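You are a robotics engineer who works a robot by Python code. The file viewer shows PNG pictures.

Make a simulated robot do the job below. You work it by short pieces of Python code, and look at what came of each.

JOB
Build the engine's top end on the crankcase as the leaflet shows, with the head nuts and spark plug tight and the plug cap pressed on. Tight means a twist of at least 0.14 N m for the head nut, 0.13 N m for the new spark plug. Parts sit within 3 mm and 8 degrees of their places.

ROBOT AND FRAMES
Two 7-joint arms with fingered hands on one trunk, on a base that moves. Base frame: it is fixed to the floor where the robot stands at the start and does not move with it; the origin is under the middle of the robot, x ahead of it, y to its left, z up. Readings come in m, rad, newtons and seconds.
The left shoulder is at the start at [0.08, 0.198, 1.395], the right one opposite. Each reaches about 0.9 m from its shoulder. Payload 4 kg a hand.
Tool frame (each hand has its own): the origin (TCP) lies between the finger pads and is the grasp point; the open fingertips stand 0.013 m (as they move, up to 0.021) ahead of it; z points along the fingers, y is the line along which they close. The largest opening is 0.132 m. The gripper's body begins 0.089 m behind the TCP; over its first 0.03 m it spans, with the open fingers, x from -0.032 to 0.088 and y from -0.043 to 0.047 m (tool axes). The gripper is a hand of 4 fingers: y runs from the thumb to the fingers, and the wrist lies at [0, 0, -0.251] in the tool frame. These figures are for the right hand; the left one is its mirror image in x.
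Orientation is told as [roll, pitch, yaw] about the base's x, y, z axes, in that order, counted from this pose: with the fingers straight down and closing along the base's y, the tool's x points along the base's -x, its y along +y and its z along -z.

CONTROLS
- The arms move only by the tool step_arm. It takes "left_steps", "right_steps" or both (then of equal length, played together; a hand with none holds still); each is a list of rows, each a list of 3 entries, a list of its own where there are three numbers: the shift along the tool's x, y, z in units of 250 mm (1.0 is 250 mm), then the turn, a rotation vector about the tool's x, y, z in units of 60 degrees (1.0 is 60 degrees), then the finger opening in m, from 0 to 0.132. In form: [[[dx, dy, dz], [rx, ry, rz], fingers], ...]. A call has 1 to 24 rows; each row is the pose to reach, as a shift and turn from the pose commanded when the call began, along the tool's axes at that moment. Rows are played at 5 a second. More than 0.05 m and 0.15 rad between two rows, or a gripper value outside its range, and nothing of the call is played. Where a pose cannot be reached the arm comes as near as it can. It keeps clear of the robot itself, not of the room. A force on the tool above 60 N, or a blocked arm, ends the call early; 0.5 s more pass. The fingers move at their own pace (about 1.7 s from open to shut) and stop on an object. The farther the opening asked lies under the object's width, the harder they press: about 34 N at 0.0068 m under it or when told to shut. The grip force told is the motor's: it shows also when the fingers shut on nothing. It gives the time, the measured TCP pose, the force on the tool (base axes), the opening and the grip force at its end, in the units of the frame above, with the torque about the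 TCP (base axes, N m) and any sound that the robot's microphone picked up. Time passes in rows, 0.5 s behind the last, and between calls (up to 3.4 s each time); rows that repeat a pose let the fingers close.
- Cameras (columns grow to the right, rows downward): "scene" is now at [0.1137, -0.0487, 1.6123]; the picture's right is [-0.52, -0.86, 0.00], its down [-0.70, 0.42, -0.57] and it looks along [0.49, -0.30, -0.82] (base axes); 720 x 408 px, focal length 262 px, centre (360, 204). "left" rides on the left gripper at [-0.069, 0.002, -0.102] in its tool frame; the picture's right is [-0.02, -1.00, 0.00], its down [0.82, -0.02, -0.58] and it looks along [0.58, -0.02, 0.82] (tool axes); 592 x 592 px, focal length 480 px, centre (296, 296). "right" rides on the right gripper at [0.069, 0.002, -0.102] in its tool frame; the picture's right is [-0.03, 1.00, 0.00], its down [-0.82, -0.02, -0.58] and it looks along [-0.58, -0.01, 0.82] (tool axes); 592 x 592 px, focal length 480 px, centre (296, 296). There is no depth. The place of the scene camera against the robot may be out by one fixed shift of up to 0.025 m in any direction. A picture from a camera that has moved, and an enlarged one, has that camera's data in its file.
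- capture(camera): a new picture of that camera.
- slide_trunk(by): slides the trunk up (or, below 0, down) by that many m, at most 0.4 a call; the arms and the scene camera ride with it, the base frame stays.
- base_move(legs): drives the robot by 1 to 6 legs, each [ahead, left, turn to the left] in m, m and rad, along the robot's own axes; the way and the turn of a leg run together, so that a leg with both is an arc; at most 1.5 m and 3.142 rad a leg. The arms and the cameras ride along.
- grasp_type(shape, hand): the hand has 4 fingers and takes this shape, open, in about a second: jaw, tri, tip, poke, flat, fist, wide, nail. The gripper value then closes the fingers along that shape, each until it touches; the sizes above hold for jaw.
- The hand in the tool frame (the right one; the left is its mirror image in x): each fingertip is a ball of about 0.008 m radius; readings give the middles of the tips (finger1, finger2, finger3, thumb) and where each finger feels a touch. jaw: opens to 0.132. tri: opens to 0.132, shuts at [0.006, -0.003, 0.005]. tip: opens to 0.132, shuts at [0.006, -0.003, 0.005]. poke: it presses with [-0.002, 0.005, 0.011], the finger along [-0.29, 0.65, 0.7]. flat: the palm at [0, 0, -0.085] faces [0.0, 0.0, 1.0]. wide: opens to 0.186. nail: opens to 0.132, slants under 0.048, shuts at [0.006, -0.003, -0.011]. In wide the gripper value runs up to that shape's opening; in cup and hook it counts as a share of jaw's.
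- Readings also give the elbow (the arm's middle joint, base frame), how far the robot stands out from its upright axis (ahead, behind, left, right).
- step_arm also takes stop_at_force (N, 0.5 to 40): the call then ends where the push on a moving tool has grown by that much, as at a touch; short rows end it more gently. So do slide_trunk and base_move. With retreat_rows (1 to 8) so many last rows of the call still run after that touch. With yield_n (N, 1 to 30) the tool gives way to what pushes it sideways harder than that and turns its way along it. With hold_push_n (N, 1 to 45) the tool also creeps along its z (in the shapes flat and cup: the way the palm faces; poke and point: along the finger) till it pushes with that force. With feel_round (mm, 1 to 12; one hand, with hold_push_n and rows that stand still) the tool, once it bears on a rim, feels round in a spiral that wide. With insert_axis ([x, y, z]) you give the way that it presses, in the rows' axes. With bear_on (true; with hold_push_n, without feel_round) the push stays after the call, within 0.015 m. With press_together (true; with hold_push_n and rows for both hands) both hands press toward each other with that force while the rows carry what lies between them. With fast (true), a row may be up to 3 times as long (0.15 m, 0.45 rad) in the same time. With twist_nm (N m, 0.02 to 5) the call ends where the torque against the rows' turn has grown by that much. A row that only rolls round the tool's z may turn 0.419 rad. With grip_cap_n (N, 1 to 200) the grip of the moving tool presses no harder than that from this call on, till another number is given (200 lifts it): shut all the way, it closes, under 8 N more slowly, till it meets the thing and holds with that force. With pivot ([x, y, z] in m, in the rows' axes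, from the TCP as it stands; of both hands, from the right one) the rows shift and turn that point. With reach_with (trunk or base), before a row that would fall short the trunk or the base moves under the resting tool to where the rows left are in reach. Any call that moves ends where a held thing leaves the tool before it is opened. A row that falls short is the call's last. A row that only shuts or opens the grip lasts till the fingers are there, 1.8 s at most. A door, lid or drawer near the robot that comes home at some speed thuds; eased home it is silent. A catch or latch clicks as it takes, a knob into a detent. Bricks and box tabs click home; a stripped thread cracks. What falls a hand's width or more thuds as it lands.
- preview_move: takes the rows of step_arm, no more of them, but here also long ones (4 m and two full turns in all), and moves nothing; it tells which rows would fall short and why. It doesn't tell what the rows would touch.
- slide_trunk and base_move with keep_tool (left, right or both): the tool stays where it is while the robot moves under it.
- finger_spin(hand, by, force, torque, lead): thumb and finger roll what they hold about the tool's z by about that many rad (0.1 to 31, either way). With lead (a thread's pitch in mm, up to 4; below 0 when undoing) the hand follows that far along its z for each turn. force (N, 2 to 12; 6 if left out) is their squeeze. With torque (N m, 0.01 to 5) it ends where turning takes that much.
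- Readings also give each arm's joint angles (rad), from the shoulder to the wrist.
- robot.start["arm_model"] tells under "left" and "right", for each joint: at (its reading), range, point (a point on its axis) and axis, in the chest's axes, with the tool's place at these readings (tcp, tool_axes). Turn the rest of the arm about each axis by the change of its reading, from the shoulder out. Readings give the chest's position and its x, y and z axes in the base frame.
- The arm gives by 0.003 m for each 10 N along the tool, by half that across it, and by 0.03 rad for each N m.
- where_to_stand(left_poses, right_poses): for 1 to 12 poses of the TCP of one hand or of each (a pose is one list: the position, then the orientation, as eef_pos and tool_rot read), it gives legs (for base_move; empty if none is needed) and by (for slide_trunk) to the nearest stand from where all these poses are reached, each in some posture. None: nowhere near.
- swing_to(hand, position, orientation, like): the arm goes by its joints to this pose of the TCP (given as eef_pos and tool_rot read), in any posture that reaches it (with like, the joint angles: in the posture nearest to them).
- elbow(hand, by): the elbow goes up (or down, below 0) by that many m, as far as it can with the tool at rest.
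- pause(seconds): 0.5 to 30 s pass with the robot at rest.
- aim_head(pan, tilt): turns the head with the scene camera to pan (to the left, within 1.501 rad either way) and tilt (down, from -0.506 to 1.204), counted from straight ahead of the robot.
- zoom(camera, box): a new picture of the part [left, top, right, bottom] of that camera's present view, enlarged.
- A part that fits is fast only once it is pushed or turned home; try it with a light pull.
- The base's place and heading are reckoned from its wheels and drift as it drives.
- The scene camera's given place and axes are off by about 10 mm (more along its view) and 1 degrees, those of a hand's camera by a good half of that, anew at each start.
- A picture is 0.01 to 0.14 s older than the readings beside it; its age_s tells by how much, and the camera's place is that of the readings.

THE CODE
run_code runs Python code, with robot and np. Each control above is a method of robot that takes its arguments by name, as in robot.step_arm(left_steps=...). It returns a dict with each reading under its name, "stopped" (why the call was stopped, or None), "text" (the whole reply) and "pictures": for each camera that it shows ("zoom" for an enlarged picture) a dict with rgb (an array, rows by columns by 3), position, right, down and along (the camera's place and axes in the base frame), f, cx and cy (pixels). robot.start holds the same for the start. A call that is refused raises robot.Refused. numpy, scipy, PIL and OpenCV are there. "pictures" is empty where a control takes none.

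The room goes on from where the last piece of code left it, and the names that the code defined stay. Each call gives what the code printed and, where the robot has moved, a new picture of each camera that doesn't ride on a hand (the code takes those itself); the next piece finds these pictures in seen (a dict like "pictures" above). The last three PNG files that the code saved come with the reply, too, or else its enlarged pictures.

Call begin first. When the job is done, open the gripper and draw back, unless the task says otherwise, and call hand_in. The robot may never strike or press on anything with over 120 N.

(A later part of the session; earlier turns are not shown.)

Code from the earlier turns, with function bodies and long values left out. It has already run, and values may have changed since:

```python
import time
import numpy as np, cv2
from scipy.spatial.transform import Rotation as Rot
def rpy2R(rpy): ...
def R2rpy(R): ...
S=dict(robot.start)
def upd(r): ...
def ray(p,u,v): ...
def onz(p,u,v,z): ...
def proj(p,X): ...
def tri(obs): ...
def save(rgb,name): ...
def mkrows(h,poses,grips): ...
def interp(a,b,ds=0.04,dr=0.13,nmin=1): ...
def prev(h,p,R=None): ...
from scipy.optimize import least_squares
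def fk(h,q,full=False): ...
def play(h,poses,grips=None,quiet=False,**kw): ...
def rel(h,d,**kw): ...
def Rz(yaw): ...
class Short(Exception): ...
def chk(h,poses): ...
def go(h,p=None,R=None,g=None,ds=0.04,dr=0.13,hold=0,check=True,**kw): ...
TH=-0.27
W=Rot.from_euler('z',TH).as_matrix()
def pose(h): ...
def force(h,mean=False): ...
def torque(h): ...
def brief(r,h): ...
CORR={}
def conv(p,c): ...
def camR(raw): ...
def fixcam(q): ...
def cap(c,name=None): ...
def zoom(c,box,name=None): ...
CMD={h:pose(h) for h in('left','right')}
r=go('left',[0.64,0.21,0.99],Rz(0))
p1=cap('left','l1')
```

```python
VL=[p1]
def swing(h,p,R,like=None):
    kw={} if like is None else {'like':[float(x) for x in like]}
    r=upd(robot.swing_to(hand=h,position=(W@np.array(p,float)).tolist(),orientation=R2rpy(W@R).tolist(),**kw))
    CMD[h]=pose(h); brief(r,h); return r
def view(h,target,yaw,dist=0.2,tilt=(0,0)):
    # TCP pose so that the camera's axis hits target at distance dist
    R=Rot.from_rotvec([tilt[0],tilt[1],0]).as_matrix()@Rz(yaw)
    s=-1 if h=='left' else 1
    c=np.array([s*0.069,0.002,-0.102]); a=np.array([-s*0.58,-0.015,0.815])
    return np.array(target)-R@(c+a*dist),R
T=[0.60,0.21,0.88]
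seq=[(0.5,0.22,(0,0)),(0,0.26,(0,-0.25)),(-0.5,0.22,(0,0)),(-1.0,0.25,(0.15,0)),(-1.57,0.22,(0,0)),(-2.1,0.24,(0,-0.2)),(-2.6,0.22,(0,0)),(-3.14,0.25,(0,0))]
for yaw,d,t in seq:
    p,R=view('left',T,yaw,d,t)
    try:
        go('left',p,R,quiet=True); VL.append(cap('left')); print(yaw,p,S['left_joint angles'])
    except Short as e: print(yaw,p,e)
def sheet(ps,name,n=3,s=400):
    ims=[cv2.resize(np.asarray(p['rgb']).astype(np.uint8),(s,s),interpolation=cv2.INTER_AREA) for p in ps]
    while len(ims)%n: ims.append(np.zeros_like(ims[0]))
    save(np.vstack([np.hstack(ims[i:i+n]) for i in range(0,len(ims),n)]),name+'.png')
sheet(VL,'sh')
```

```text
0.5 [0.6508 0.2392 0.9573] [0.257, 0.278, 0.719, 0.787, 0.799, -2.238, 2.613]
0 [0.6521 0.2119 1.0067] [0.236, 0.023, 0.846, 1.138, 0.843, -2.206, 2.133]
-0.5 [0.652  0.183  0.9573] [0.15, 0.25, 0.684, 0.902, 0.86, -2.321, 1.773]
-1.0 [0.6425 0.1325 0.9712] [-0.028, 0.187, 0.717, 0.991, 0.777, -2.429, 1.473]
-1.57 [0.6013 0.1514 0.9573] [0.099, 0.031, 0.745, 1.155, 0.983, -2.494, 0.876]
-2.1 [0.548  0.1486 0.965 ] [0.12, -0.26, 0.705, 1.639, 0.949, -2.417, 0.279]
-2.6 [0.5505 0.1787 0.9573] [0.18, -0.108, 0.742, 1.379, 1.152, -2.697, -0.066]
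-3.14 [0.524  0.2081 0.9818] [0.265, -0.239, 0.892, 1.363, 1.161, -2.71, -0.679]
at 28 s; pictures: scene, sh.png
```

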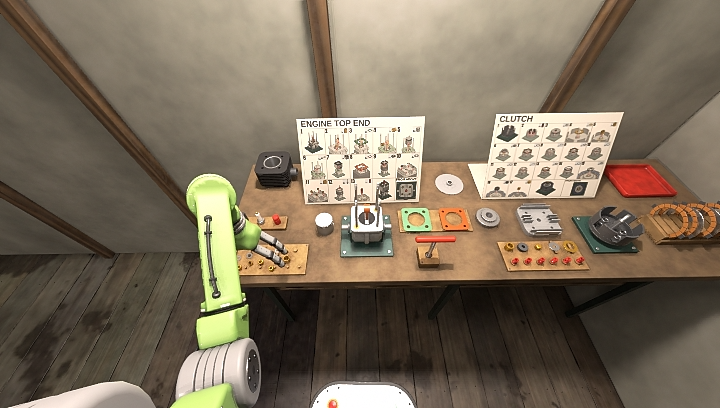

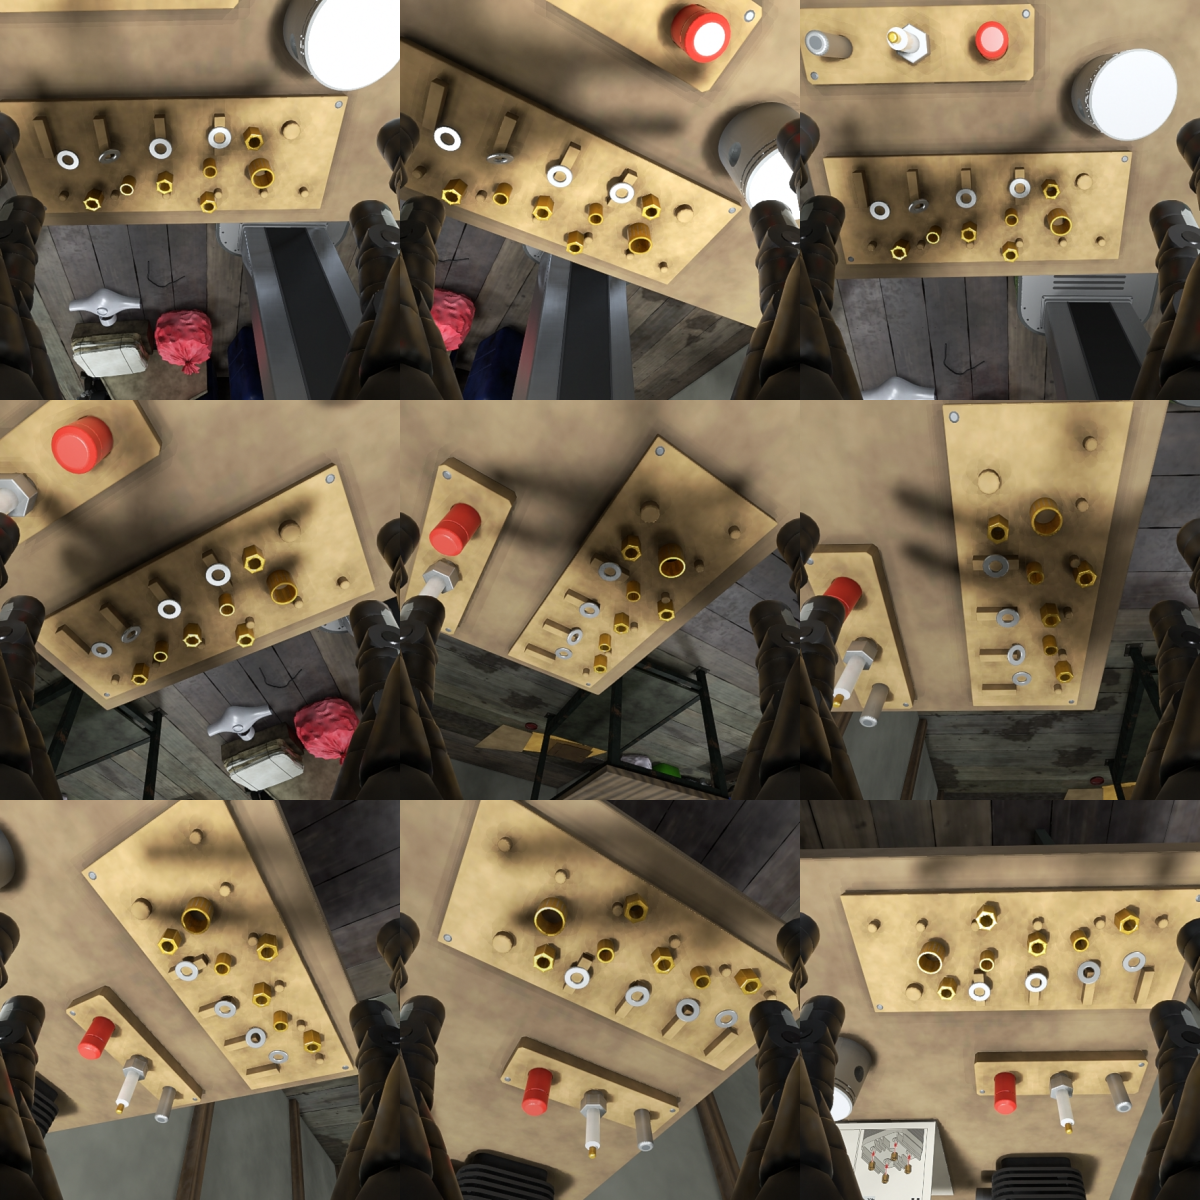

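```python
z=zoom('scene',[295,190,400,260],'z1')
for i in (0,2,8): save(cv2.resize(np.asarray(VL[i]['rgb']).astype(np.uint8),(1184,1184),interpolation=cv2.INTER_CUBIC),'v%d.png'%i) if i else None
```

```text
at 28 s; pictures: z1.png, v2.png, v8.png
```

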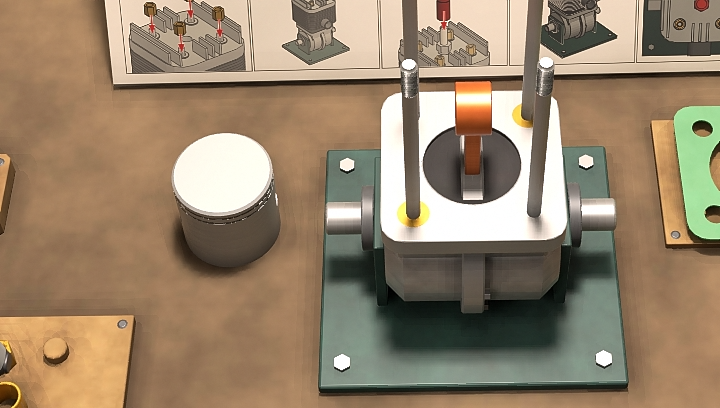

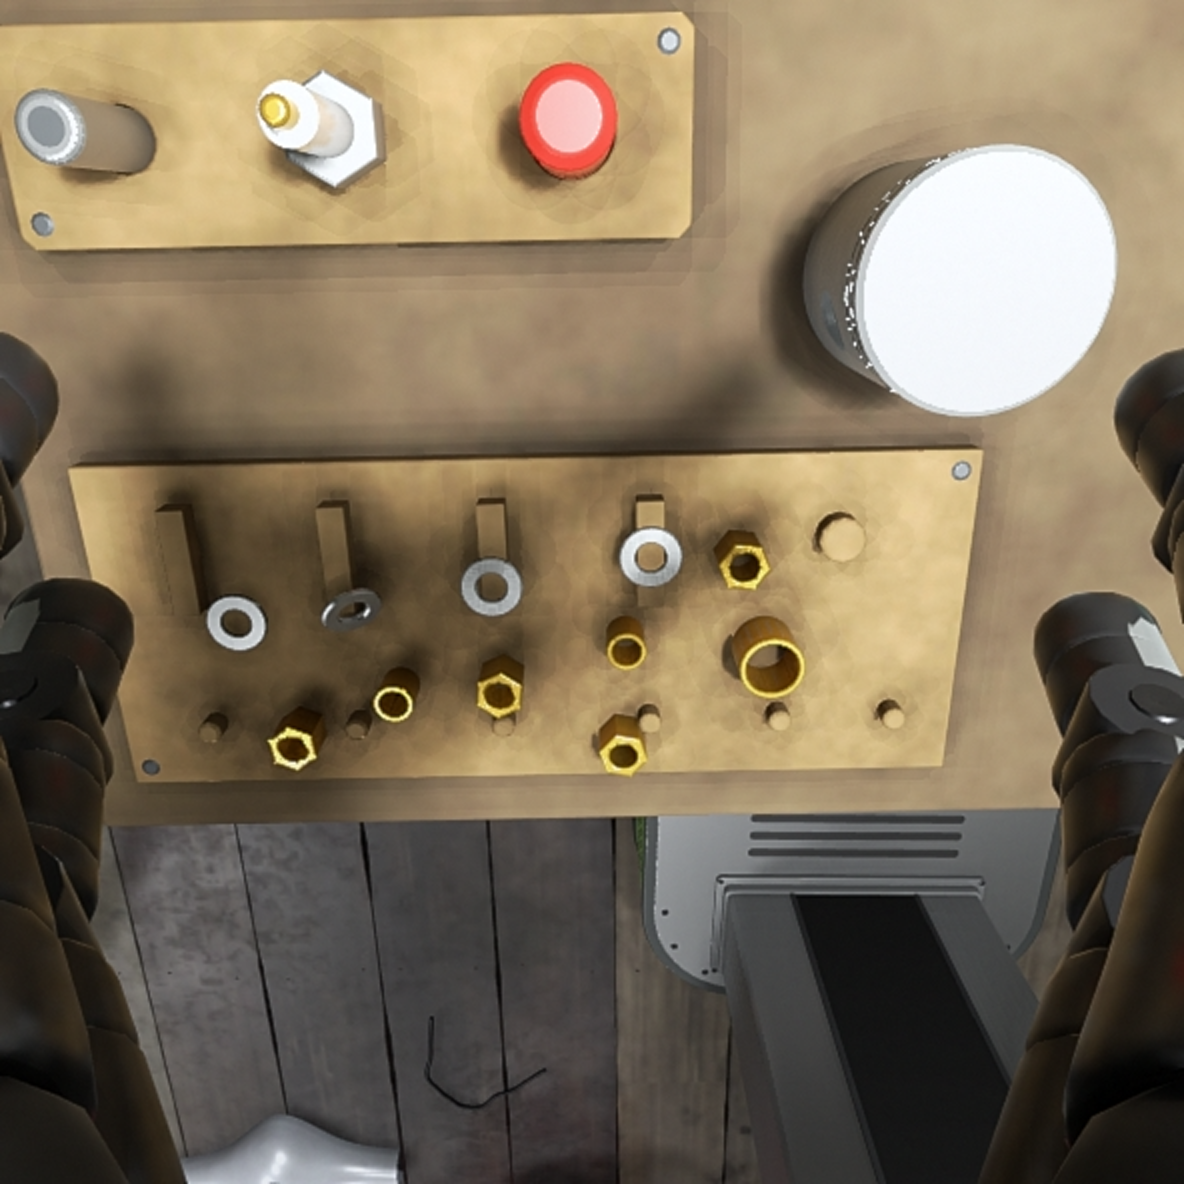

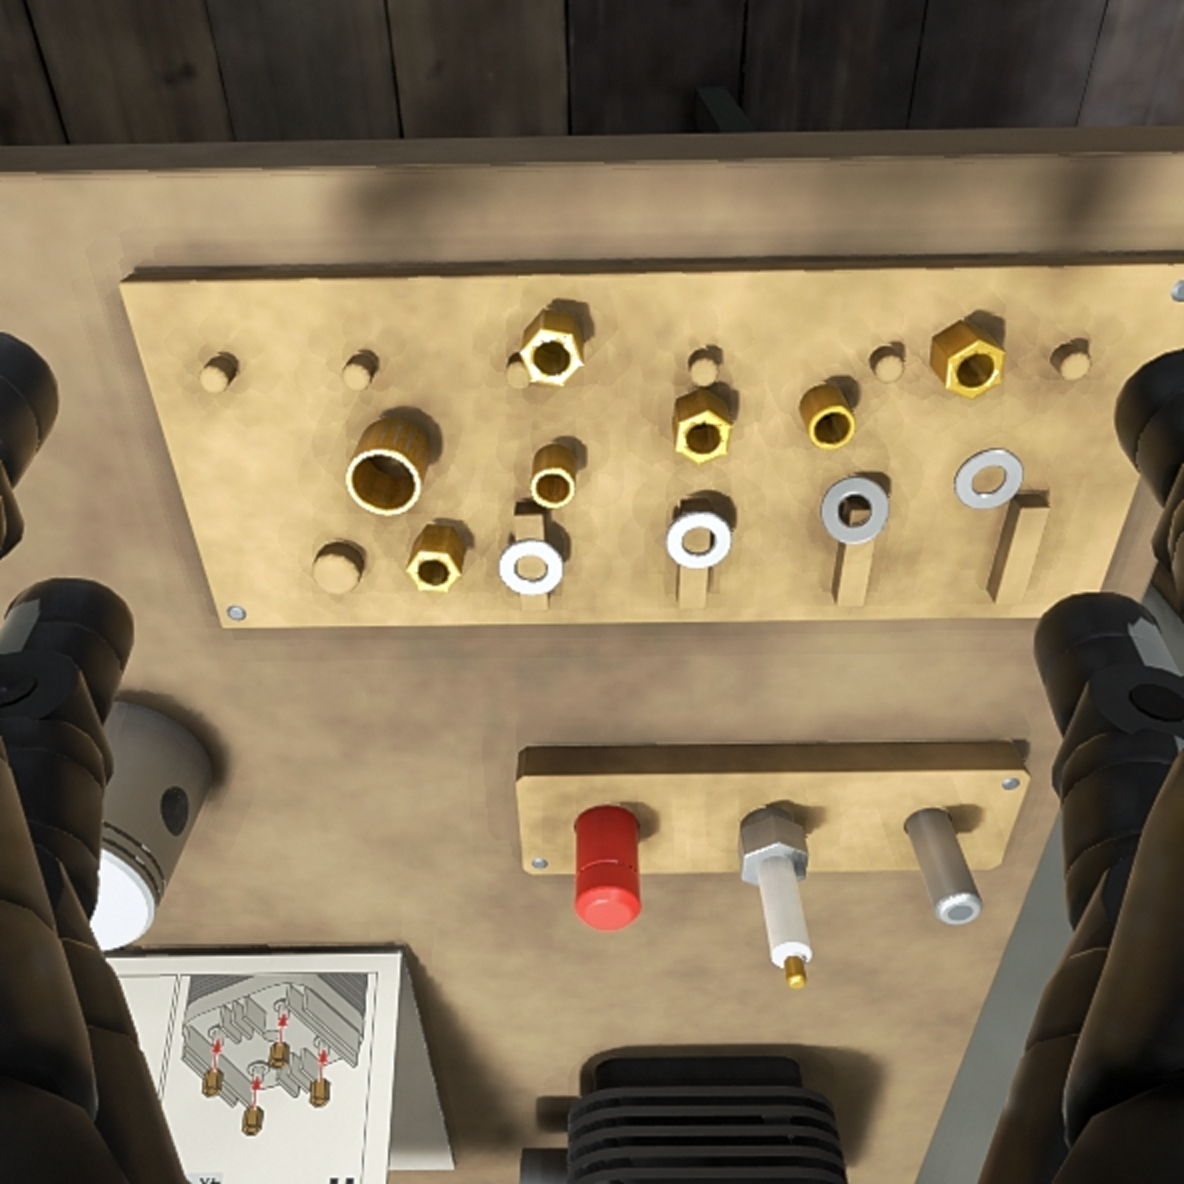

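```python
pairs={'s1':((962,470),(236,613)),'s2':((150,767),(1181,290)),'s3':((669,41),(539,863)),'s4':((42,224),(1010,783)),
'w1':((236,623),(989,478)),'w3':((491,587),(699,540)),'w4':((651,556),(531,567)),'slA':((393,703),(831,426)),'slB':((626,651),(553,487)),'brg':((772,666),(383,481)),
'n1':((294,748),(974,369)),'n2':((499,694),(703,438)),'n3':((623,755),(552,357)),'n4':((744,566),(433,571)),'plugtip':((273,109),(796,981)),'captop':((568,116),(608,912)),'pintop':((45,127),(958,909))}
P={}
for k,(a,b) in pairs.items():
    X,res=tri([(VL[2],a[0]/2,a[1]/2),(VL[8],b[0]/2,b[1]/2)]); P[k]=X; print(k,X,np.round(res,4))
for p in VL: print(p['tcp'][1].T@(p['position']-p['tcp'][0]), Rot.from_matrix(p['tcp'][1].T@camR(p['raw'])).as_rotvec())
```

```text
s1 [0.6276 0.1051 0.8512] [0.0005 0.0005]
s2 [0.5238 0.3534 0.8514] [0.0008 0.0008]
s3 [0.7338 0.1962 0.8568] [0.0008 0.0008]
s4 [0.6884 0.3552 0.8573] [0.0009 0.0009]
w1 [0.5757 0.3197 0.8525] [0.0007 0.0007]
w3 [0.5922 0.2411 0.861 ] [0.0006 0.0006]
w4 [0.6025 0.1949 0.8605] [0.0006 0.0006]
slA [0.5556 0.2707 0.8647] [0.0008 0.0008]
slB [0.5743 0.2012 0.8651] [0.0006 0.0006]
brg [0.5718 0.1582 0.8684] [0.0008 0.0008]
n1 [0.5397 0.302  0.8651] [0.0004 0.0004]
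n2 [0.5595 0.2388 0.8651] [0.0006 0.0006]
n3 [0.5391 0.2009 0.8652] [0.0006 0.0006]
n4 [0.6015 0.1683 0.8649] [0.0008 0.0008]
plugtip [0.711  0.2759 0.9175] [0.0009 0.0009]
captop [0.7135 0.22   0.8922] [0.0007 0.0007]
pintop [0.7086 0.3318 0.8932] [0.0013 0.0013]
[-0.0696  0.0033 -0.1024] [-0.4766  0.4903 -1.5417]
[-0.0697  0.0017 -0.1024] [-0.4777  0.4902 -1.5418]
[-0.0693  0.0017 -0.1023] [-0.4783  0.4903 -1.5408]
[-0.0695  0.0023 -0.1008] [-0.4755  0.4924 -1.5406]
[-0.0674  0.0029 -0.1018] [-0.4777  0.4899 -1.5403]
[-0.0687  0.0036 -0.1011] [-0.4765  0.4904 -1.5392]
[-0.0703  0.0026 -0.1016] [-0.4782  0.4882 -1.5425]
[-0.0691  0.0017 -0.1026] [-0.4786  0.4927 -1.5411]
[-0.0693  0.0023 -0.1027] [-0.4757  0.4899 -1.5371]
at 28 s; pictures: none, as the robot has not moved
```

```python
X,res=tri([(VL[2],987/2,281/2),(VL[0],535,52)]); print('piston top (rough)',X,res)
for zz in (0.89,0.90,0.92,0.94,0.95):
    c=onz(VL[2],987/2,281/2,zz); a=onz(VL[2],862/2,281/2,zz); b=onz(VL[2],1116/2,262/2,zz)
    print(zz,c,np.linalg.norm(a-b))
c=onz(VL[2],987/2,281/2,0.90)
for i,p in enumerate(VL): print(i,proj(p,c),proj(p,c-[0,0,0.05]),p['tcp'][0],R2rpy(p['tcp'][1]))
print(onz(z,222,172,0.90),onz(z,222,172,0.95))
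ps0=conv(robot.start['pictures']['scene'],'scene')
print(onz(ps0,279.2,199.4,0.90))
sheet(VL[3:7],'sh',2,592)
```

```text
piston top (rough) [0.6824 0.1311 0.9096] [0.00030440781942276865, 0.0003044078194227585]
0.89 [0.6817 0.123  0.89  ] 0.05846472907600808
0.9 [0.6821 0.127  0.9   ] 0.05595766522197688
0.92 [0.683  0.1351 0.92  ] 0.05094353751391445
0.94 [0.684  0.1431 0.94  ] 0.04592940980585199
0.95 [0.6844 0.1471 0.95  ] 0.043422345951820804
0 [536.1637  48.4815] [490.1948  30.6293] [0.6375 0.2117 0.9912] [-0.003  0.003  0.001]
1 [589.1376 265.1335] [537.196  209.7713] [0.6495 0.2409 0.9583] [0.002 0.003 0.502]
2 [493.5 140.5] [457.3283 135.1357] [0.6503 0.215  1.007 ] [-0.002 -0.248 -0.   ]
3 [424.497  22.506] [394.4738   7.7065] [0.6512 0.1849 0.9578] [-0.003 -0.002 -0.502]
4 [226.1125  73.536 ] [249.5569  32.8964] [0.642  0.1327 0.9713] [ 0.081  0.125 -0.998]
5 [ 44.9223 107.2511] [98.4149 75.7792] [0.5994 0.1548 0.9581] [ 0.006 -0.002 -1.572]
6 [ 39.5571 244.5504] [ 92.8788 192.057 ] [0.5452 0.152  0.9659] [ 0.169  0.098 -2.095]
7 [ 40.0458 363.8945] [ 80.5686 299.7559] [0.5503 0.1812 0.9575] [ 0.003 -0.003 -2.603]
8 [148.8291 431.3053] [167.5196 371.2422] [0.5221 0.2101 0.9816] [ 0.003   0.     -3.1392]
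[0.7153 0.0383 0.9   ] [0.6805 0.0296 0.95  ]
[0.6945 0.1056 0.9   ]
at 28 s; pictures: sh.png
```

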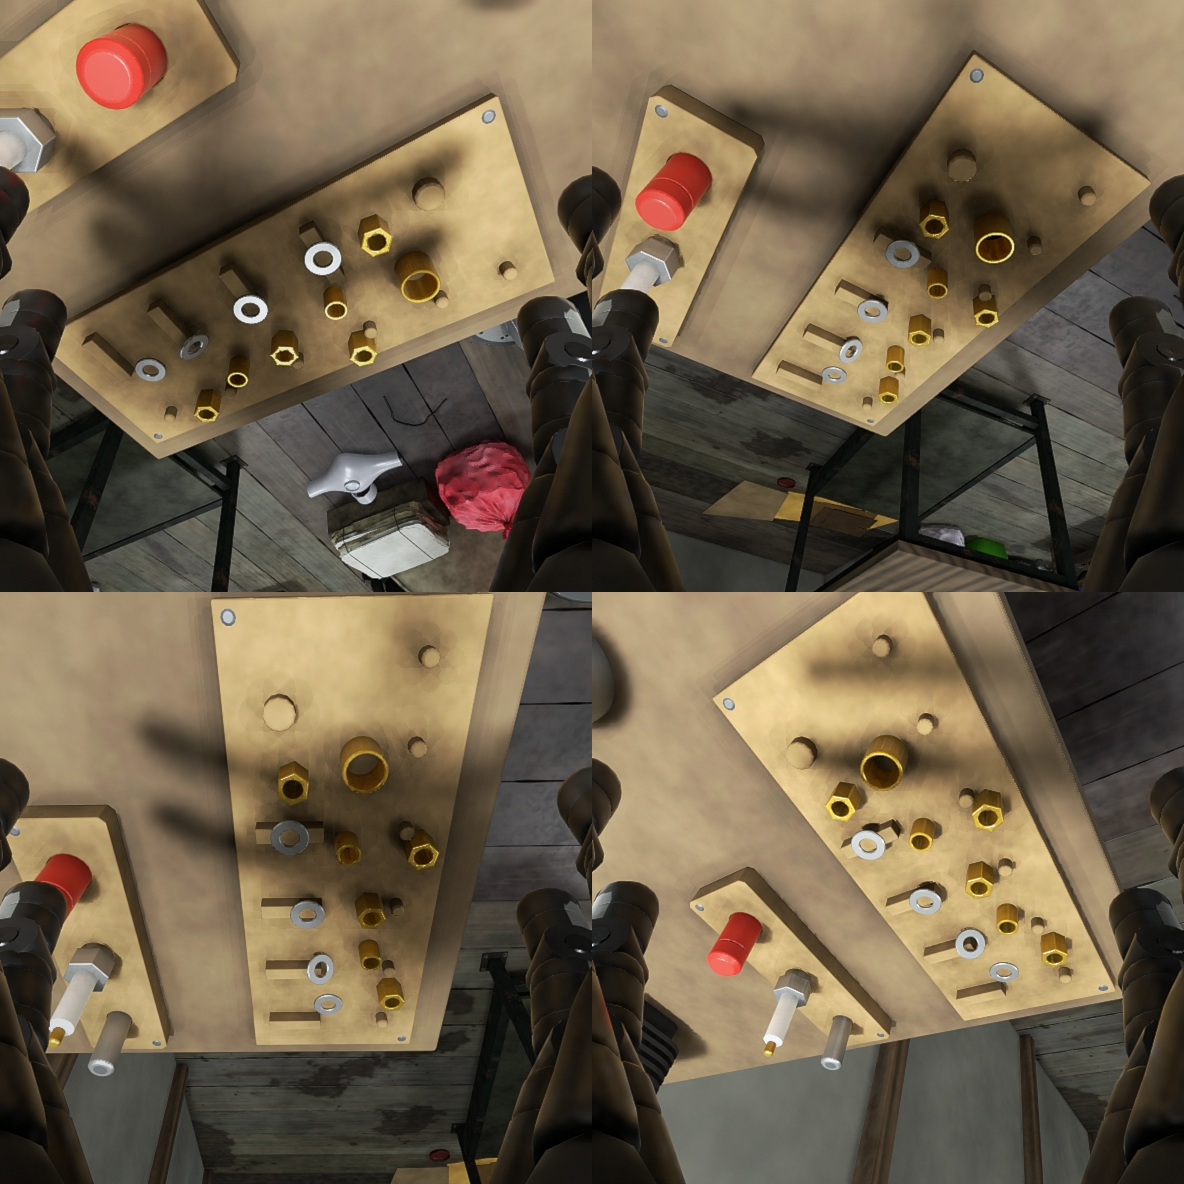

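```python
from scipy.ndimage import map_coordinates, gaussian_filter
def samp(p,X):
    uv=proj(p,X.reshape(-1,3)); im=p.setdefault('_f',np.asarray(p['rgb']).astype(np.float32))
    out=np.stack([map_coordinates(im[...,c],[uv[:,1]-0.5,uv[:,0]-0.5],order=1,mode='nearest') for c in range(3)],-1)
    return out.reshape(X.shape[:-1]+(3,))
def rectify(p,c,half=0.02,n=400,ax=((0,-1,0),(-1,0,0))):
    # top view: right=-y, down=-x
    t=(np.arange(n)+0.5)/n*2*half-half
    X=np.array(c)+t[None,:,None]*np.array(ax[0])+t[:,None,None]*np.array(ax[1])
    return samp(p,X)
def fitcircle(p,c,r,search=0.002,ax=((1,0,0),(0,1,0)),fixr=False,it=4,mask=None,sign=None,na=90):
    c=np.array(c,float); e1,e2=np.array(ax[0],float),np.array(ax[1],float)
    th=np.arange(na)*2*np.pi/na
    if mask is not None: th=th[mask(th)]
    for k in range(it):
        s=search*(1 if k==0 else 0.6**k)
        rr=r+np.linspace(-s,s,61)
        D=np.cos(th)[:,None]*e1+np.sin(th)[:,None]*e2
        I=samp(p,c+D[:,None,:]*rr[None,:,None])
        px=np.linalg.norm(c-p['position'])/p['f']
        I=gaussian_filter(I,(0.5,max(0.7,0.5*px/(rr[1]-rr[0])),0),mode='nearest')
        G=np.gradient(I,axis=1)
        g=np.linalg.norm(G,axis=2) if sign is None else G@np.array(sign,float)
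        j=g[:,1:-1].argmax(1)+1; w=g[np.arange(len(th)),j]; w=np.clip(w/np.median(w),0,1)
        pts=np.stack([np.cos(th),np.sin(th)],1)*rr[j][:,None]
        f=lambda x:(np.linalg.norm(pts-x[:2],axis=1)-(r if fixr else x[2]))*w
        so=least_squares(f,[0,0,r],loss='cauchy',f_scale=max(0.3*px,5e-5),x_scale=1e-3)
        c=c+so.x[0]*e1+so.x[1]*e2
        if not fixr: r=so.x[2]
    return c,r,float(np.median(np.abs(so.fun)))
RAD={'s1':0.0026,'s2':0.0026,'s3':0.0026,'s4':0.0026,'w1':0.008,'w3':0.008,'w4':0.008}
rows=[]
for k in RAD:
    row=[]
    for p in VL:
        uv=proj(p,P[k])
        row.append(rectify(p,P[k],0.012,130) if (uv>8).all() and (uv<584).all() else np.zeros((130,130,3)))
    rows.append(np.hstack(row))
save(np.vstack(rows),'sh.png')
```

```text
at 28 s; pictures: sh.png
```

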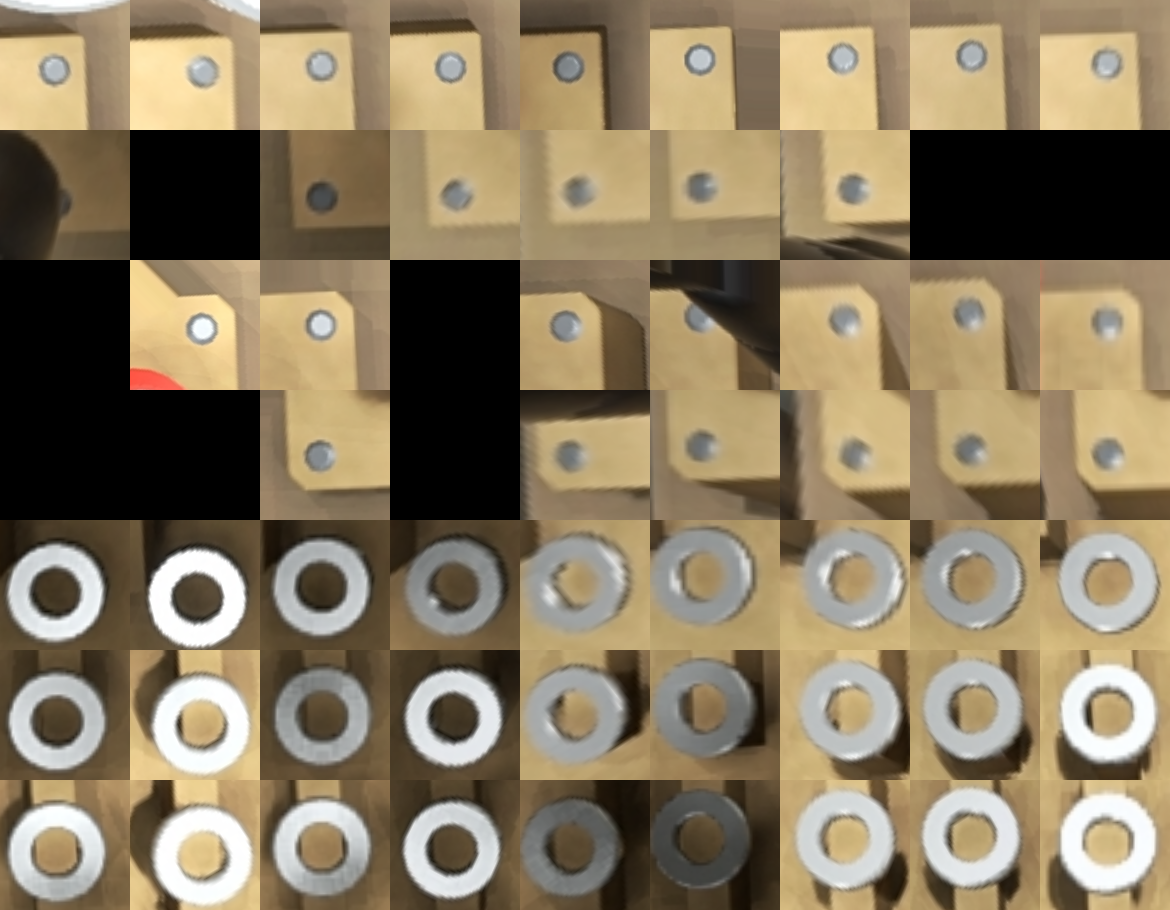

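```python
def handpts(h,g=0.132):
    s=-1 if h=='left' else 1
    y=g/2+0.018
    pts=[[x,yy,z] for x in(-0.035,0.035) for yy in(-y,y) for z in(0.013,-0.05)]
    pts+=[[s*x,yy,z] for x in(-0.035,0.10) for yy in(-0.05,0.05) for z in(-0.085,-0.14)]
    pts+=[[x,yy,-0.25] for x in(-0.05,0.05) for yy in(-0.05,0.05)]
    return np.array(pts)
def handbox(h,p,R,g=0.132):
    X=handpts(h,g)@R.T+p; return X.min(0),X.max(0)
T=[0.60,0.21,0.852]
seq=[(-3.14,0.25,(0,0.35)),(-3.14,0.26,(0.35,0.1)),(-3.14,0.26,(-0.35,0.1)),(-3.7,0.24,(0,0)),(-4.2,0.24,(0,-0.2)),(-4.7,0.24,(0,0)),(-4.7,0.26,(0.3,0)),(-3.9,0.3,(0,0)),(-3.14,0.27,(0,-0.3)),(-2.3,0.27,(0,-0.3)),(-1.57,0.27,(-0.35,0)),(-1.57,0.27,(0.0,-0.35)),(-0.8,0.27,(0,-0.3)),(0,0.27,(0,-0.5)),(0,0.27,(0.35,-0.2)),(0,0.27,(-0.35,-0.2)),(0,0.24,(0,0))]
for yaw,d,t in seq:
    p,R=view('left',T,yaw,d,t)
    bs=[handbox('left',*q) for q in interp(CMD['left'],(p,R))]
    lo=np.min([b[0] for b in bs],0); hi=np.max([b[1] for b in bs],0)
    if lo[2]<0.938 or hi[0]>0.80 or lo[1]<-0.02: print('skip',yaw,t,lo,hi); continue
    try:
        go('left',p,R,quiet=True,hold=1); VL.append(cap('left')); print(yaw,t,p,force('left').round(1))
    except Short as e: print(yaw,t,p,str(e)[:90])
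sheet(VL[9:],'sh',4,300)
```

```text
-3.14 (0, 0.35) [0.5635 0.2081 0.9736] [-0.4 -0.3  0.2]
skip -3.14 (0.35, 0.1) [0.4373 0.0356 0.9177] [0.6744 0.2837 1.228 ]
skip -3.14 (-0.35, 0.1) [0.4373 0.1327 0.9191] [0.6746 0.3805 1.2283]
skip -3.7 (0, 0) [0.4283 0.1269 0.9326] [0.6838 0.3412 1.2234]
skip -4.2 (0, -0.2) [0.4277 0.1259 0.9059] [0.6881 0.3821 1.2238]
skip -4.7 (0, 0) [0.4865 0.1252 0.9322] [0.7018 0.3808 1.2252]
-4.7 (0.3, 0) [0.5971 0.2556 0.9812] [0.5 0.2 0.6]
-3.9 (0, 0) [0.5221 0.2804 0.9945] [0.9 0.2 0.2]
skip -3.14 (0, -0.3) [0.3444 0.1238 0.9161] [0.5955 0.3723 1.2391]
skip -2.3 (0, -0.3) [0.3688 0.0354 0.9102] [0.5995 0.3719 1.2422]
-1.57 (-0.35, 0) [0.6021 0.1682 0.9929] [ 0.9 -0.  -0.5]
skip -1.57 (0.0, -0.35) [0.4288 0.0224 0.9226] [0.6772 0.2706 1.2434]
-0.8 (0, -0.3) [0.6248 0.1486 0.9832] [0.1 1.3 1.1]
0 (0, -0.5) [0.6203 0.212  0.9976] [ 0.9  0.  -0.5]
skip 0 (0.35, -0.2) [0.4813 0.0348 0.931 ] [0.746  0.2866 1.2446]
skip 0 (-0.35, -0.2) [0.4813 0.1374 0.9296] [0.7462 0.389  1.2441]
skip 0 (0, 0) [0.4947 0.1276 0.9326] [0.7702 0.2959 1.2355]
at 43 s; pictures: scene, sh.png
```

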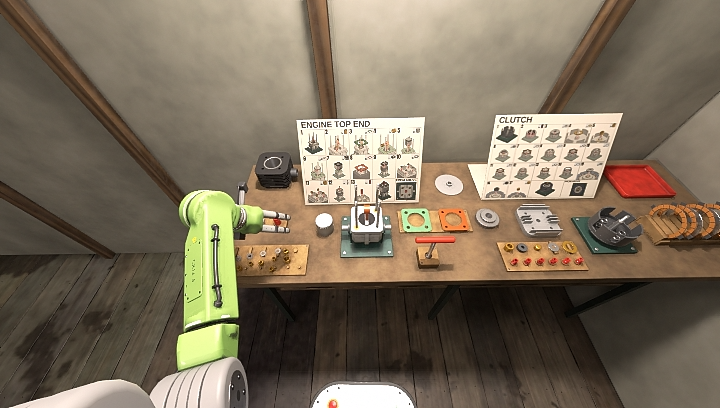

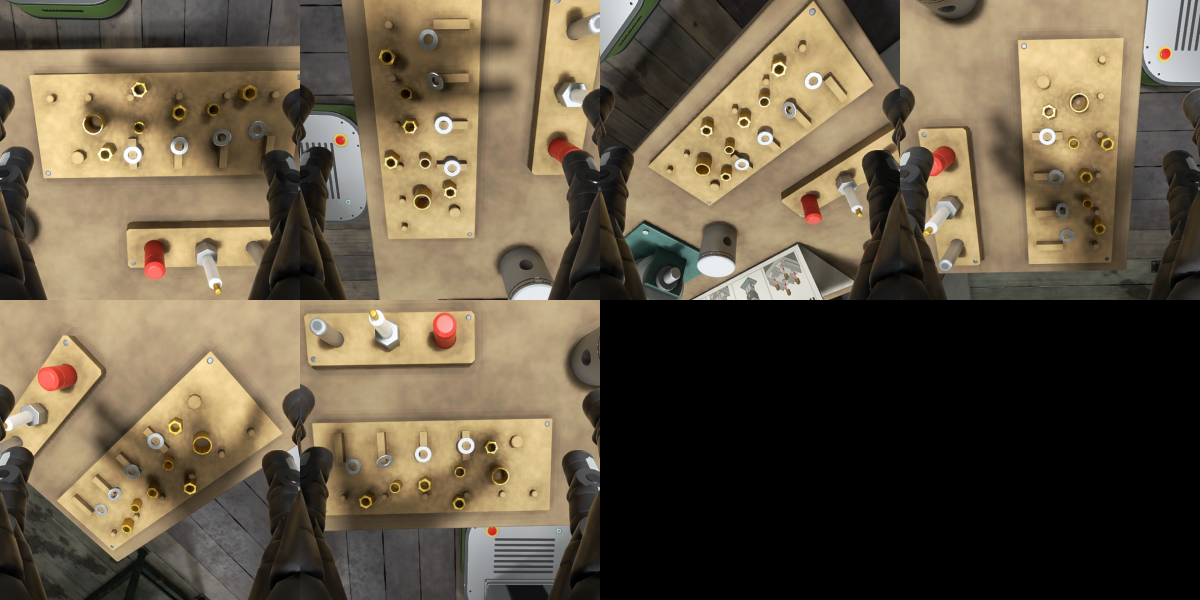

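```python
seq=[(0,0.29,(0.35,-0.2)),(0,0.29,(-0.35,-0.2)),(-1.57,0.30,(0.0,-0.35)),(-3.14,0.30,(0.35,0.2)),(-3.14,0.30,(-0.35,0.2))]
for yaw,d,t in seq:
    p,R=view('left',T,yaw,d,t)
    bs=[handbox('left',*q) for q in interp(CMD['left'],(p,R))]
    lo=np.min([b[0] for b in bs],0); hi=np.max([b[1] for b in bs],0)
    if lo[2]<0.938 or hi[0]>0.80 or lo[1]<-0.02: print('skip',yaw,t,lo,hi); continue
    try:
        go('left',p,R,quiet=True,hold=1); VL.append(cap('left')); print(yaw,t,p,force('left').round(1))
    except Short as e: print(yaw,t,p,str(e)[:90])
from scipy.ndimage import label, binary_fill_holes, binary_dilation, binary_erosion
def graycent(p,c,r):
    half=r+0.005; n=int(half*2/0.0001)
    uv=proj(p,np.array(c)+np.array([[half,half,0],[half,-half,0],[-half,half,0],[-half,-half,0]])*0.7)
    if (uv<1).any() or (uv>591).any(): return None
    I=rectify(p,c,half,n); ch=(I[...,0]-I[...,2])/(I.sum(2)+20)
    ch=gaussian_filter(ch,1.5)
    bg=np.median(np.r_[ch[0],ch[-1],ch[:,0],ch[:,-1]])
    m=ch<bg*0.42
    L,nl=label(m)
    best=None
    for i in range(1,nl+1):
        mm=binary_fill_holes(L==i); A=mm.sum()*1e-8
        if mm[0].any() or mm[-1].any() or mm[:,0].any() or mm[:,-1].any(): continue
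        if 0.7<A/(np.pi*r*r)<1.45:
            yy,xx=np.nonzero(mm); best=(xx.mean()+.5,yy.mean()+.5,A)
    if best is None: return None
    X=np.array(c)+np.array([0,-1,0])*(best[0]/n*2-1)*half+np.array([-1,0,0])*(best[1]/n*2-1)*half
    return proj(p,X)
RAD={'s1':0.003,'s2':0.003,'s3':0.003,'s4':0.003,'w1':0.009,'w3':0.009,'w4':0.009}
OBS=[]
for i,p in enumerate(VL):
    for k in RAD:
        uv=graycent(p,P[k],RAD[k])
        if uv is not None: OBS.append((i,k,uv))
print(len(OBS),len(VL))
def ba(V,OBS,P0,h,src='tcp',usef=True,usek=False,sp=0.0004,sr=0.001,spx=0.35):
    keys=sorted({o[1] for o in OBS},key=str); kid={k:i for i,k in enumerate(keys)}
    c0=np.mean([p['tcp'][1].T@(p['raw']['position']-p['tcp'][0]) for p in V],0)
    M0=Rot.from_matrix([p['tcp'][1].T@camR(p['raw']) for p in V]).mean().as_matrix()
    if src=='tcp': TP=[p['tcp'] for p in V]
    else: TP=[(p['raw']['position']-camR(p['raw'])@M0.T@c0,camR(p['raw'])@M0.T) for p in V]
    tp=np.array([t[0] for t in TP]); tR=np.array([t[1] for t in TP])
    vi=np.array([o[0] for o in OBS]); ki=np.array([kid[o[1]] for o in OBS]); uv=np.array([o[2] for o in OBS])
    nV=len(V); nK=len(keys)
    def unpack(x): return x[:3],x[3:6],x[6],x[7],x[8:8+3*nK].reshape(-1,3),x[8+3*nK:].reshape(-1,6)
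    def rep(x):
        dt,dw,sf,k1,X,dv=unpack(x)
        Rv=Rot.from_rotvec(dv[:,3:]).as_matrix()@tR; pv=tp+dv[:,:3]
        M=Rv@(M0@Rot.from_rotvec(dw).as_matrix()); pc=pv+Rv@(c0+dt)
        Y=np.einsum('nji,nj->ni',M[vi],X[ki]-pc[vi]); q=Y[:,:2]/Y[:,2:]
        q=q*(1+k1*(q**2).sum(1))[:,None]
        return q*V[0]['f0']*(1+sf)+296-uv
    def f(x):
        dt,dw,sf,k1,X,dv=unpack(x)
        e=rep(x)/spx; e=e/np.sqrt(np.sqrt(1+(e**2).sum(1)/4))[:,None]
        return np.r_[e.ravel(),dv[:,:3].ravel()/sp,dv[:,3:].ravel()/sr,dt/0.005,dw/0.01,sf/(0.02 if usef else 1e-6),k1/(0.05 if usek else 1e-6)]
    x0=np.r_[np.zeros(8),np.array([P0[k] for k in keys]).ravel(),np.zeros(6*nV)]
    so=least_squares(f,x0,x_scale=1e-3,method='lm')
    dt,dw,sf,k1,X,dv=unpack(so.x); C=np.linalg.inv(so.jac.T@so.jac); sd=np.sqrt(np.diag(C))
    e=rep(so.x)
    print(src,'cost %.1f'%so.cost,'n',len(OBS),'med px %.2f'%np.median(np.linalg.norm(e,axis=1)),'dt',dt*1e3,'+-',sd[:3]*1e3,'dw',dw*1e3,'+-',sd[3:6]*1e3,'sf %.4f+-%.4f k1 %.4f+-%.4f'%(sf,sd[6],k1,sd[7]),'dv',dv[:,:3].std()*1e3,dv[:,3:].std()*1e3)
    return dict(c=c0+dt,M=M0@Rot.from_rotvec(dw).as_matrix(),sf=1+sf,k1=k1,X={k:X[kid[k]] for k in keys},e=e,dv=dv,c0=c0,M0=M0)
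B=ba(VL,OBS,P,'left','tcp',True,True)
B=ba(VL,OBS,P,'left','cam',False,False)
B=ba(VL,OBS,P,'left','tcp',False,False)
print(B['X'])
```

```text
0 (0.35, -0.2) [0.671  0.163  0.9957] [-0.1  0.3 -0.2]
0 (-0.35, -0.2) [0.6712 0.2614 0.9941] [-0.7  0.  -0.5]
-1.57 (0.0, -0.35) [0.5536 0.105  0.9867] [0.2 0.1 0.3]
-3.14 (0.35, 0.2) [0.5247 0.1553 1.0026] [0.2 0.9 0.1]
-3.14 (-0.35, 0.2) [0.5249 0.2597 1.0044] [0.9 0.8 0.5]
89 20
code22:60: RuntimeWarning: invalid value encountered in sqrt
  dt,dw,sf,k1,X,dv=unpack(so.x); C=np.linalg.inv(so.jac.T@so.jac); sd=np.sqrt(np.diag(C))
tcp cost 59.2 n 89 med px 0.17 dt [ 0.561  -0.4402 -2.561 ] +- [0.9656 0.4021 1.4518] dw [-3.2663 -1.3626  4.5023] +- [1.2411 1.5197 2.6207] sf -0.0042+-0.0039 k1 -0.0003+-0.0103 dv 0.41977490128440015 0.4896676848062932
cam cost 71.5 n 89 med px 0.16 dt [ 0.6871 -1.204  -3.4987] +- [0.762  0.3933 1.1121] dw [-3.8898 -4.7752  9.3602] +- [1.0645 1.4825 2.5621] sf -0.0000+-0.0000 k1 0.0000+-0.0000 dv 0.49896905458763036 0.509887832260957
tcp cost 59.8 n 89 med px 0.18 dt [ 0.1396 -0.4429 -2.9537] +- [0.7667 0.401  1.1221] dw [-3.6907 -1.4209  4.5072] +- [1.0852 1.5056 2.589 ] sf -0.0000+-0.0000 k1 0.0000+-0.0000 dv 0.42583834142786275 0.4905119260158094
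{'s1': array([0.6264, 0.1067, 0.8573]), 's2': array([-1048.7005,   258.0921, -1340.587 ]), 's3': array([0.7316, 0.1961, 0.8632]), 's4': array([0.6874, 0.3531, 0.8633]), 'w1': array([0.5763, 0.3184, 0.859 ]), 'w3': array([0.592 , 0.2408, 0.8668]), 'w4': array([0.602 , 0.1953, 0.867 ])}
at 55 s; pictures: scene
```

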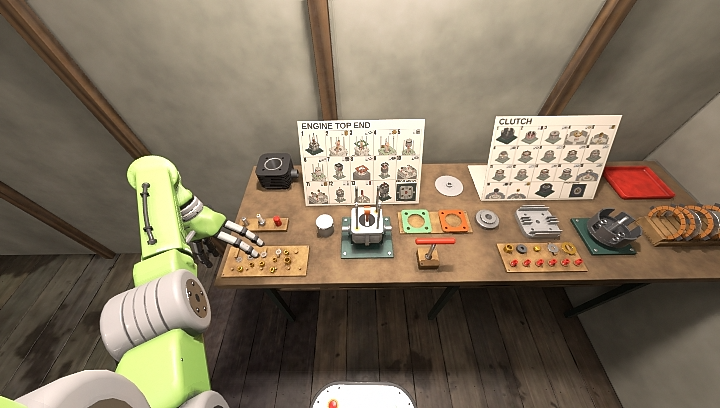

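```python
sift=cv2.SIFT_create(nfeatures=1500,contrastThreshold=0.012,enable_precise_upscale=True)
def fingermask(h):
    m=np.full((592,592),255,np.uint8)
    m[150:,:45]=0; m[150:,545:]=0; m[275:,:85]=0; m[275:,500:]=0; m[480:,:110]=0; m[480:,480:]=0
    return m
def feats(p):
    if '_k' not in p:
        g=cv2.cvtColor(np.asarray(p['rgb']).astype(np.uint8),cv2.COLOR_RGB2GRAY)
        k,d=sift.detectAndCompute(g,fingermask(p['cam']))
        p['_k']=np.array([x.pt for x in k])+0.5; p['_s']=np.array([x.size for x in k]); p['_d']=np.sqrt(d/d.sum(1,keepdims=True))
    return p['_k'],p['_d']
def rays(p,uv):
    d=p['along']+np.outer((uv[:,0]-p['cx'])/p['f'],p['right'])+np.outer((uv[:,1]-p['cy'])/p['f'],p['down'])
    return d/np.linalg.norm(d,axis=1,keepdims=True)
def tracks(V,gate=0.012,ok=None):
    par={}
    def find(a):
        while par.setdefault(a,a)!=a: a=par[a]
        return a
    for i in range(len(V)):
        for j in range(i+1,len(V)):
            (ka,da),(kb,db)=feats(V[i]),feats(V[j])
            D=np.sqrt(np.maximum(2-2*da@db.T,0)); o=np.argsort(D,1)[:,:2]; ii=np.arange(len(ka))
            g=(D[ii,o[:,0]]<0.75*D[ii,o[:,1]])&(D.argmin(0)[o[:,0]]==ii)&(V[i]['_s']<12)
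            a=ii[g]; b=o[g,0]
            if not len(a): continue
            ra,rb=rays(V[i],ka[a]),rays(V[j],kb[b]); t=V[j]['position']-V[i]['position']
            n=np.cross(t,ra); n/=np.linalg.norm(n,axis=1,keepdims=True)
            e=np.abs((n*rb).sum(1))
            for x,y in zip(a[e<gate*2],b[e<gate*2]): par[find((i,x))]=find((j,y))
    G={}
    for a in list(par): G.setdefault(find(a),[]).append(a)
    out=[]
    for t in G.values():
        if len(t)<3 or len({a[0] for a in t})<len(t): continue
        ob=[(V[i],*V[i]['_k'][k]) for i,k in t]; X,res=tri(ob)
        dd=[(X-o[0]['position'])@o[0]['along'] for o in ob]
        if min(dd)<0.08 or max(dd)>3 or max(np.array(res)/dd)>gate: continue
        if ok and not ok(X): continue
        out.append([(i,V[i]['_k'][k]) for i,k in t])
    return out
def ba2(V,TR,sp=0.0004,sr=0.0007,spx=0.35,usef=False,verbose=True):
    c0=np.mean([p['tcp'][1].T@(p['raw']['position']-p['tcp'][0]) for p in V],0)
    M0=Rot.from_matrix([p['tcp'][1].T@camR(p['raw']) for p in V]).mean().as_matrix()
    tp=np.array([p['tcp'][0] for p in V]); tR=np.array([p['tcp'][1] for p in V]); nV=len(V)
    x=np.zeros(7+6*nV)
    for rnd in range(3):
        vi=np.array([o[0] for t in TR for o in t]); uv=np.array([o[1] for t in TR for o in t]); ki=np.array([k for k,t in enumerate(TR) for o in t]); nK=len(TR)
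        def rep(x):
            dt,dw,sf,dv=x[:3],x[3:6],x[6],x[7:].reshape(-1,6); f=V[0]['f0']*(1+sf)
            Rv=Rot.from_rotvec(dv[:,3:]).as_matrix()@tR; M=(Rv@(M0@Rot.from_rotvec(dw).as_matrix()))[vi]; pc=(tp+dv[:,:3]+Rv@(c0+dt))[vi]
            d=np.einsum('nij,nj->ni',M,np.c_[(uv-296)/f,np.ones(len(uv))]); d/=np.linalg.norm(d,axis=1,keepdims=True)
            Q=np.eye(3)-d[:,:,None]*d[:,None,:]; w=np.ones(len(vi))
            for _ in range(2):
                A=np.zeros((nK,3,3)); b=np.zeros((nK,3)); np.add.at(A,ki,Q*w[:,None,None]); np.add.at(b,ki,np.einsum('nij,nj->ni',Q,pc)*w[:,None])
                X=np.linalg.solve(A,b[...,None])[...,0]; Y=np.einsum('nji,nj->ni',M,X[ki]-pc); w=1/Y[:,2]**2
            return Y[:,:2]/Y[:,2:]*f+296-uv,X
        def f(x):
            e=rep(x)[0]/spx; s=(e**2).sum(1)+1e-9; e=e*np.sqrt(3*np.log1p(s/3)/s)[:,None]; dv=x[7:].reshape(-1,6)
            return np.r_[e.ravel(),dv[:,:3].ravel()/sp,dv[:,3:].ravel()/sr,x[:3]/0.005,x[3:6]/0.01,x[6]/(0.01 if usef else 1e-6)]
        so=least_squares(f,x,x_scale=1e-3,max_nfev=25); x=so.x
        e,X=rep(x); en=np.linalg.norm(e,axis=1); mx=np.zeros(nK); np.maximum.at(mx,ki,en)
        if rnd<2: TR=[t for t,m in zip(TR,mx) if m<(2,1.2)[rnd]]
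    sd=np.sqrt(np.diag(np.linalg.inv(so.jac.T@so.jac))); dv=x[7:].reshape(-1,6)
    if verbose: print('tracks',nK,'obs',len(vi),'med px %.2f'%np.median(en),'\ndt',x[:3]*1e3,'+-',sd[:3]*1e3,'\ndw',x[3:6]*1e3,'+-',sd[3:6]*1e3,'sf',x[6],sd[6],'\ndv',dv.std(0)*1e3)
    return dict(c=c0+x[:3],M=M0@Rot.from_rotvec(x[3:6]).as_matrix(),sf=1+x[6],X=X,dv=dv,c0=c0,M0=M0,TR=TR)
t0=time.time()
TR=tracks(VL,ok=lambda X: X[2]>0.8 or X[2]<0.5 and X[0]>0.4 or abs(X[2])<0.03); print(len(TR),time.time()-t0)
TR0=[[(i,uv) for i,k,uv in OBS if k==kk] for kk in RAD]; print([len(t) for t in TR0])
TR0=[t for t in TR0 if len(t)>2]
BL=ba2(VL,TR0+TR); print(time.time()-t0)
print(np.histogram(BL['X'][:,2],bins=[-1,-0.03,0.03,0.5,0.8,0.9,1.5]))
```

```text
333 20.674460411071777
[13, 1, 11, 4, 20, 20, 20]
tracks 257 obs 984 med px 0.23 
dt [ 1.1439 -1.066  -2.7642] +- [0.6111 0.1508 0.9214] 
dw [-1.282  -3.7377  8.2907] +- [0.4176 0.4687 0.6926] sf -7.620028097405218e-10 9.999997466010778e-07 
dv [0.4718 0.5332 0.4781 0.8038 0.7409 1.0568]
26.736717700958252
(array([  6,  94,   6,   0, 140,  11]), array([-1.  , -0.03,  0.03,  0.5 ,  0.8 ,  0.9 ,  1.5 ]))
at 55 s; pictures: none, as the robot has not moved
```

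```python
HE={'left':BL}
def fixcam(q):
    c=q['cam']; M=camR(q['raw']); pos=q['raw']['position']; f=q['f0']
    if c in HE:
        B=HE[c]; p1,R1=q['tcp']; R2=M@B['M0'].T
        R=Rot.from_matrix([R1,R2]).mean(weights=[0.65,0.35]).as_matrix()
        p2=pos-R@B['c0']; p=0.7*p1+0.3*p2
        q['tool']=(p,R); pos=p+R@B['c']; M=R@B['M']
    elif c in CORR:
        dt,dw,sf=CORR[c]; pos=pos+M@dt; M=M@Rot.from_rotvec(dw).as_matrix(); f=f*sf
    q['position']=pos; q['right'],q['down'],q['along']=M.T; q['f']=f
    return q
for p in VL: fixcam(p)
for k in RAD:
    ob=[(VL[i],*uv) for i,kk,uv in OBS if kk==k]
    if len(ob)>2: X,res=tri(ob); P[k]=X; print(k,X,np.mean(res))
r=go('left',[0.53,0.26,1.0],Rz(-np.pi))
SH={'left':np.array([0.153,0.11]),'right':np.array([0.153,-0.285])}
def polar(h,r_,a,z): return np.r_[SH[h]+r_*np.array([np.cos(a),np.sin(a)]),z]
r=go('right',polar('right',0.53,-1.3,1.10),Rz(-0.3))
r=go('right',polar('right',0.53,-0.8,1.13),Rz(0))
r=go('right',polar('right',0.52,-0.35,1.13),Rz(0))
pr=cap('right','r1')
```

```text
s1 [0.6259 0.1069 0.8576] 0.0006252119546716407
s3 [0.7313 0.1956 0.8628] 0.0005816715603060009
s4 [0.6876 0.3523 0.8635] 0.0004532701671837257
w1 [0.5768 0.3181 0.8592] 0.000594907977936311
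w3 [0.5922 0.2407 0.8671] 0.0005994924461919135
w4 [0.6018 0.1954 0.8672] 0.0005929489620310348
L t=56.0 pos [0.5293 0.2617 1.0013] rpy [ 0.001 -0.001  3.14 ] F [-0.1 -0.2  0.2]  T [-0.02  0.03  0.02] w 0.1318 gf 0.2
R t=57.9 pos [ 0.2939 -0.7929  1.1005] rpy [-0.005  0.    -0.305] F [0.6 0.1 0. ]  T [0.   0.03 0.01] w 0.1321 gf 0.2
R t=59.9 pos [ 0.5202 -0.6628  1.1294] rpy [-0.003  0.    -0.002] F [-0.1 -0.7 -0.1]  T [ 0.02  0.01 -0.02] w 0.1321 gf 0.0
R t=61.7 pos [ 0.6381 -0.4593  1.1285] rpy [-0.005  0.    -0.004] F [ 1.  -0.5  0.1]  T [ 0.    0.03 -0.02] w 0.1321 gf 0.0
at 62 s; pictures: scene, r1.png
```

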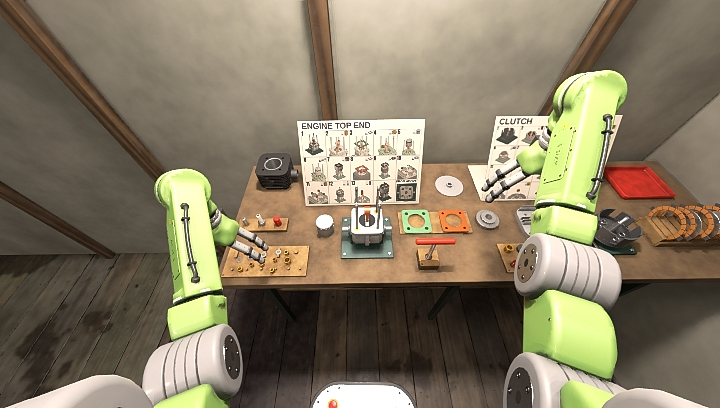

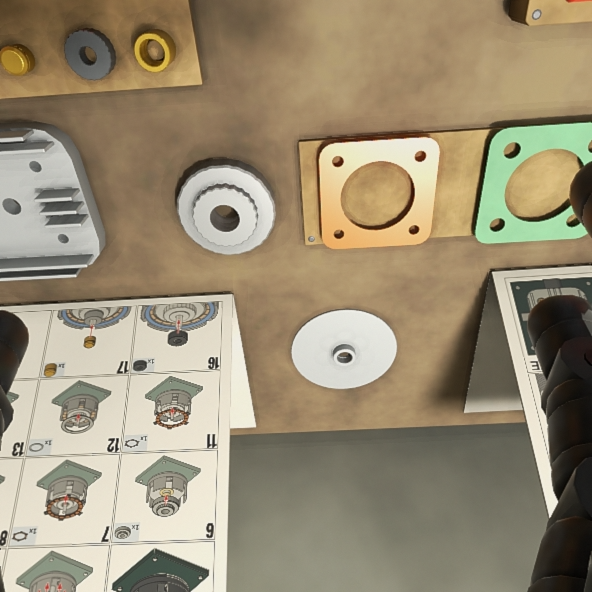

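```python
VR=[pr]
r=go('right',[0.67,-0.36,1.16],Rz(0.8)); VR.append(cap('right'))
r=go('right',[0.68,-0.30,1.16],Rz(1.57)); VR.append(cap('right','r2'))
zs=zoom('scene',[320,185,470,280],'z1')
save(VR[1]['rgb'],'r1.png')
```

```text
R t=64.3 pos [ 0.6676 -0.356   1.1589] rpy [0.002 0.004 0.799] F [-0.7  0.3  0.4]  T [-0.   -0.02 -0.03] w 0.1321 gf 0.0
R t=65.9 pos [ 0.6781 -0.2956  1.1587] rpy [-0.001  0.008  1.577] F [-0.4 -0.7  1.1]  T [-0.01 -0.    0.03] w 0.1321 gf 0.1
at 66 s; pictures: scene, r2.png, z1.png, r1.png
```

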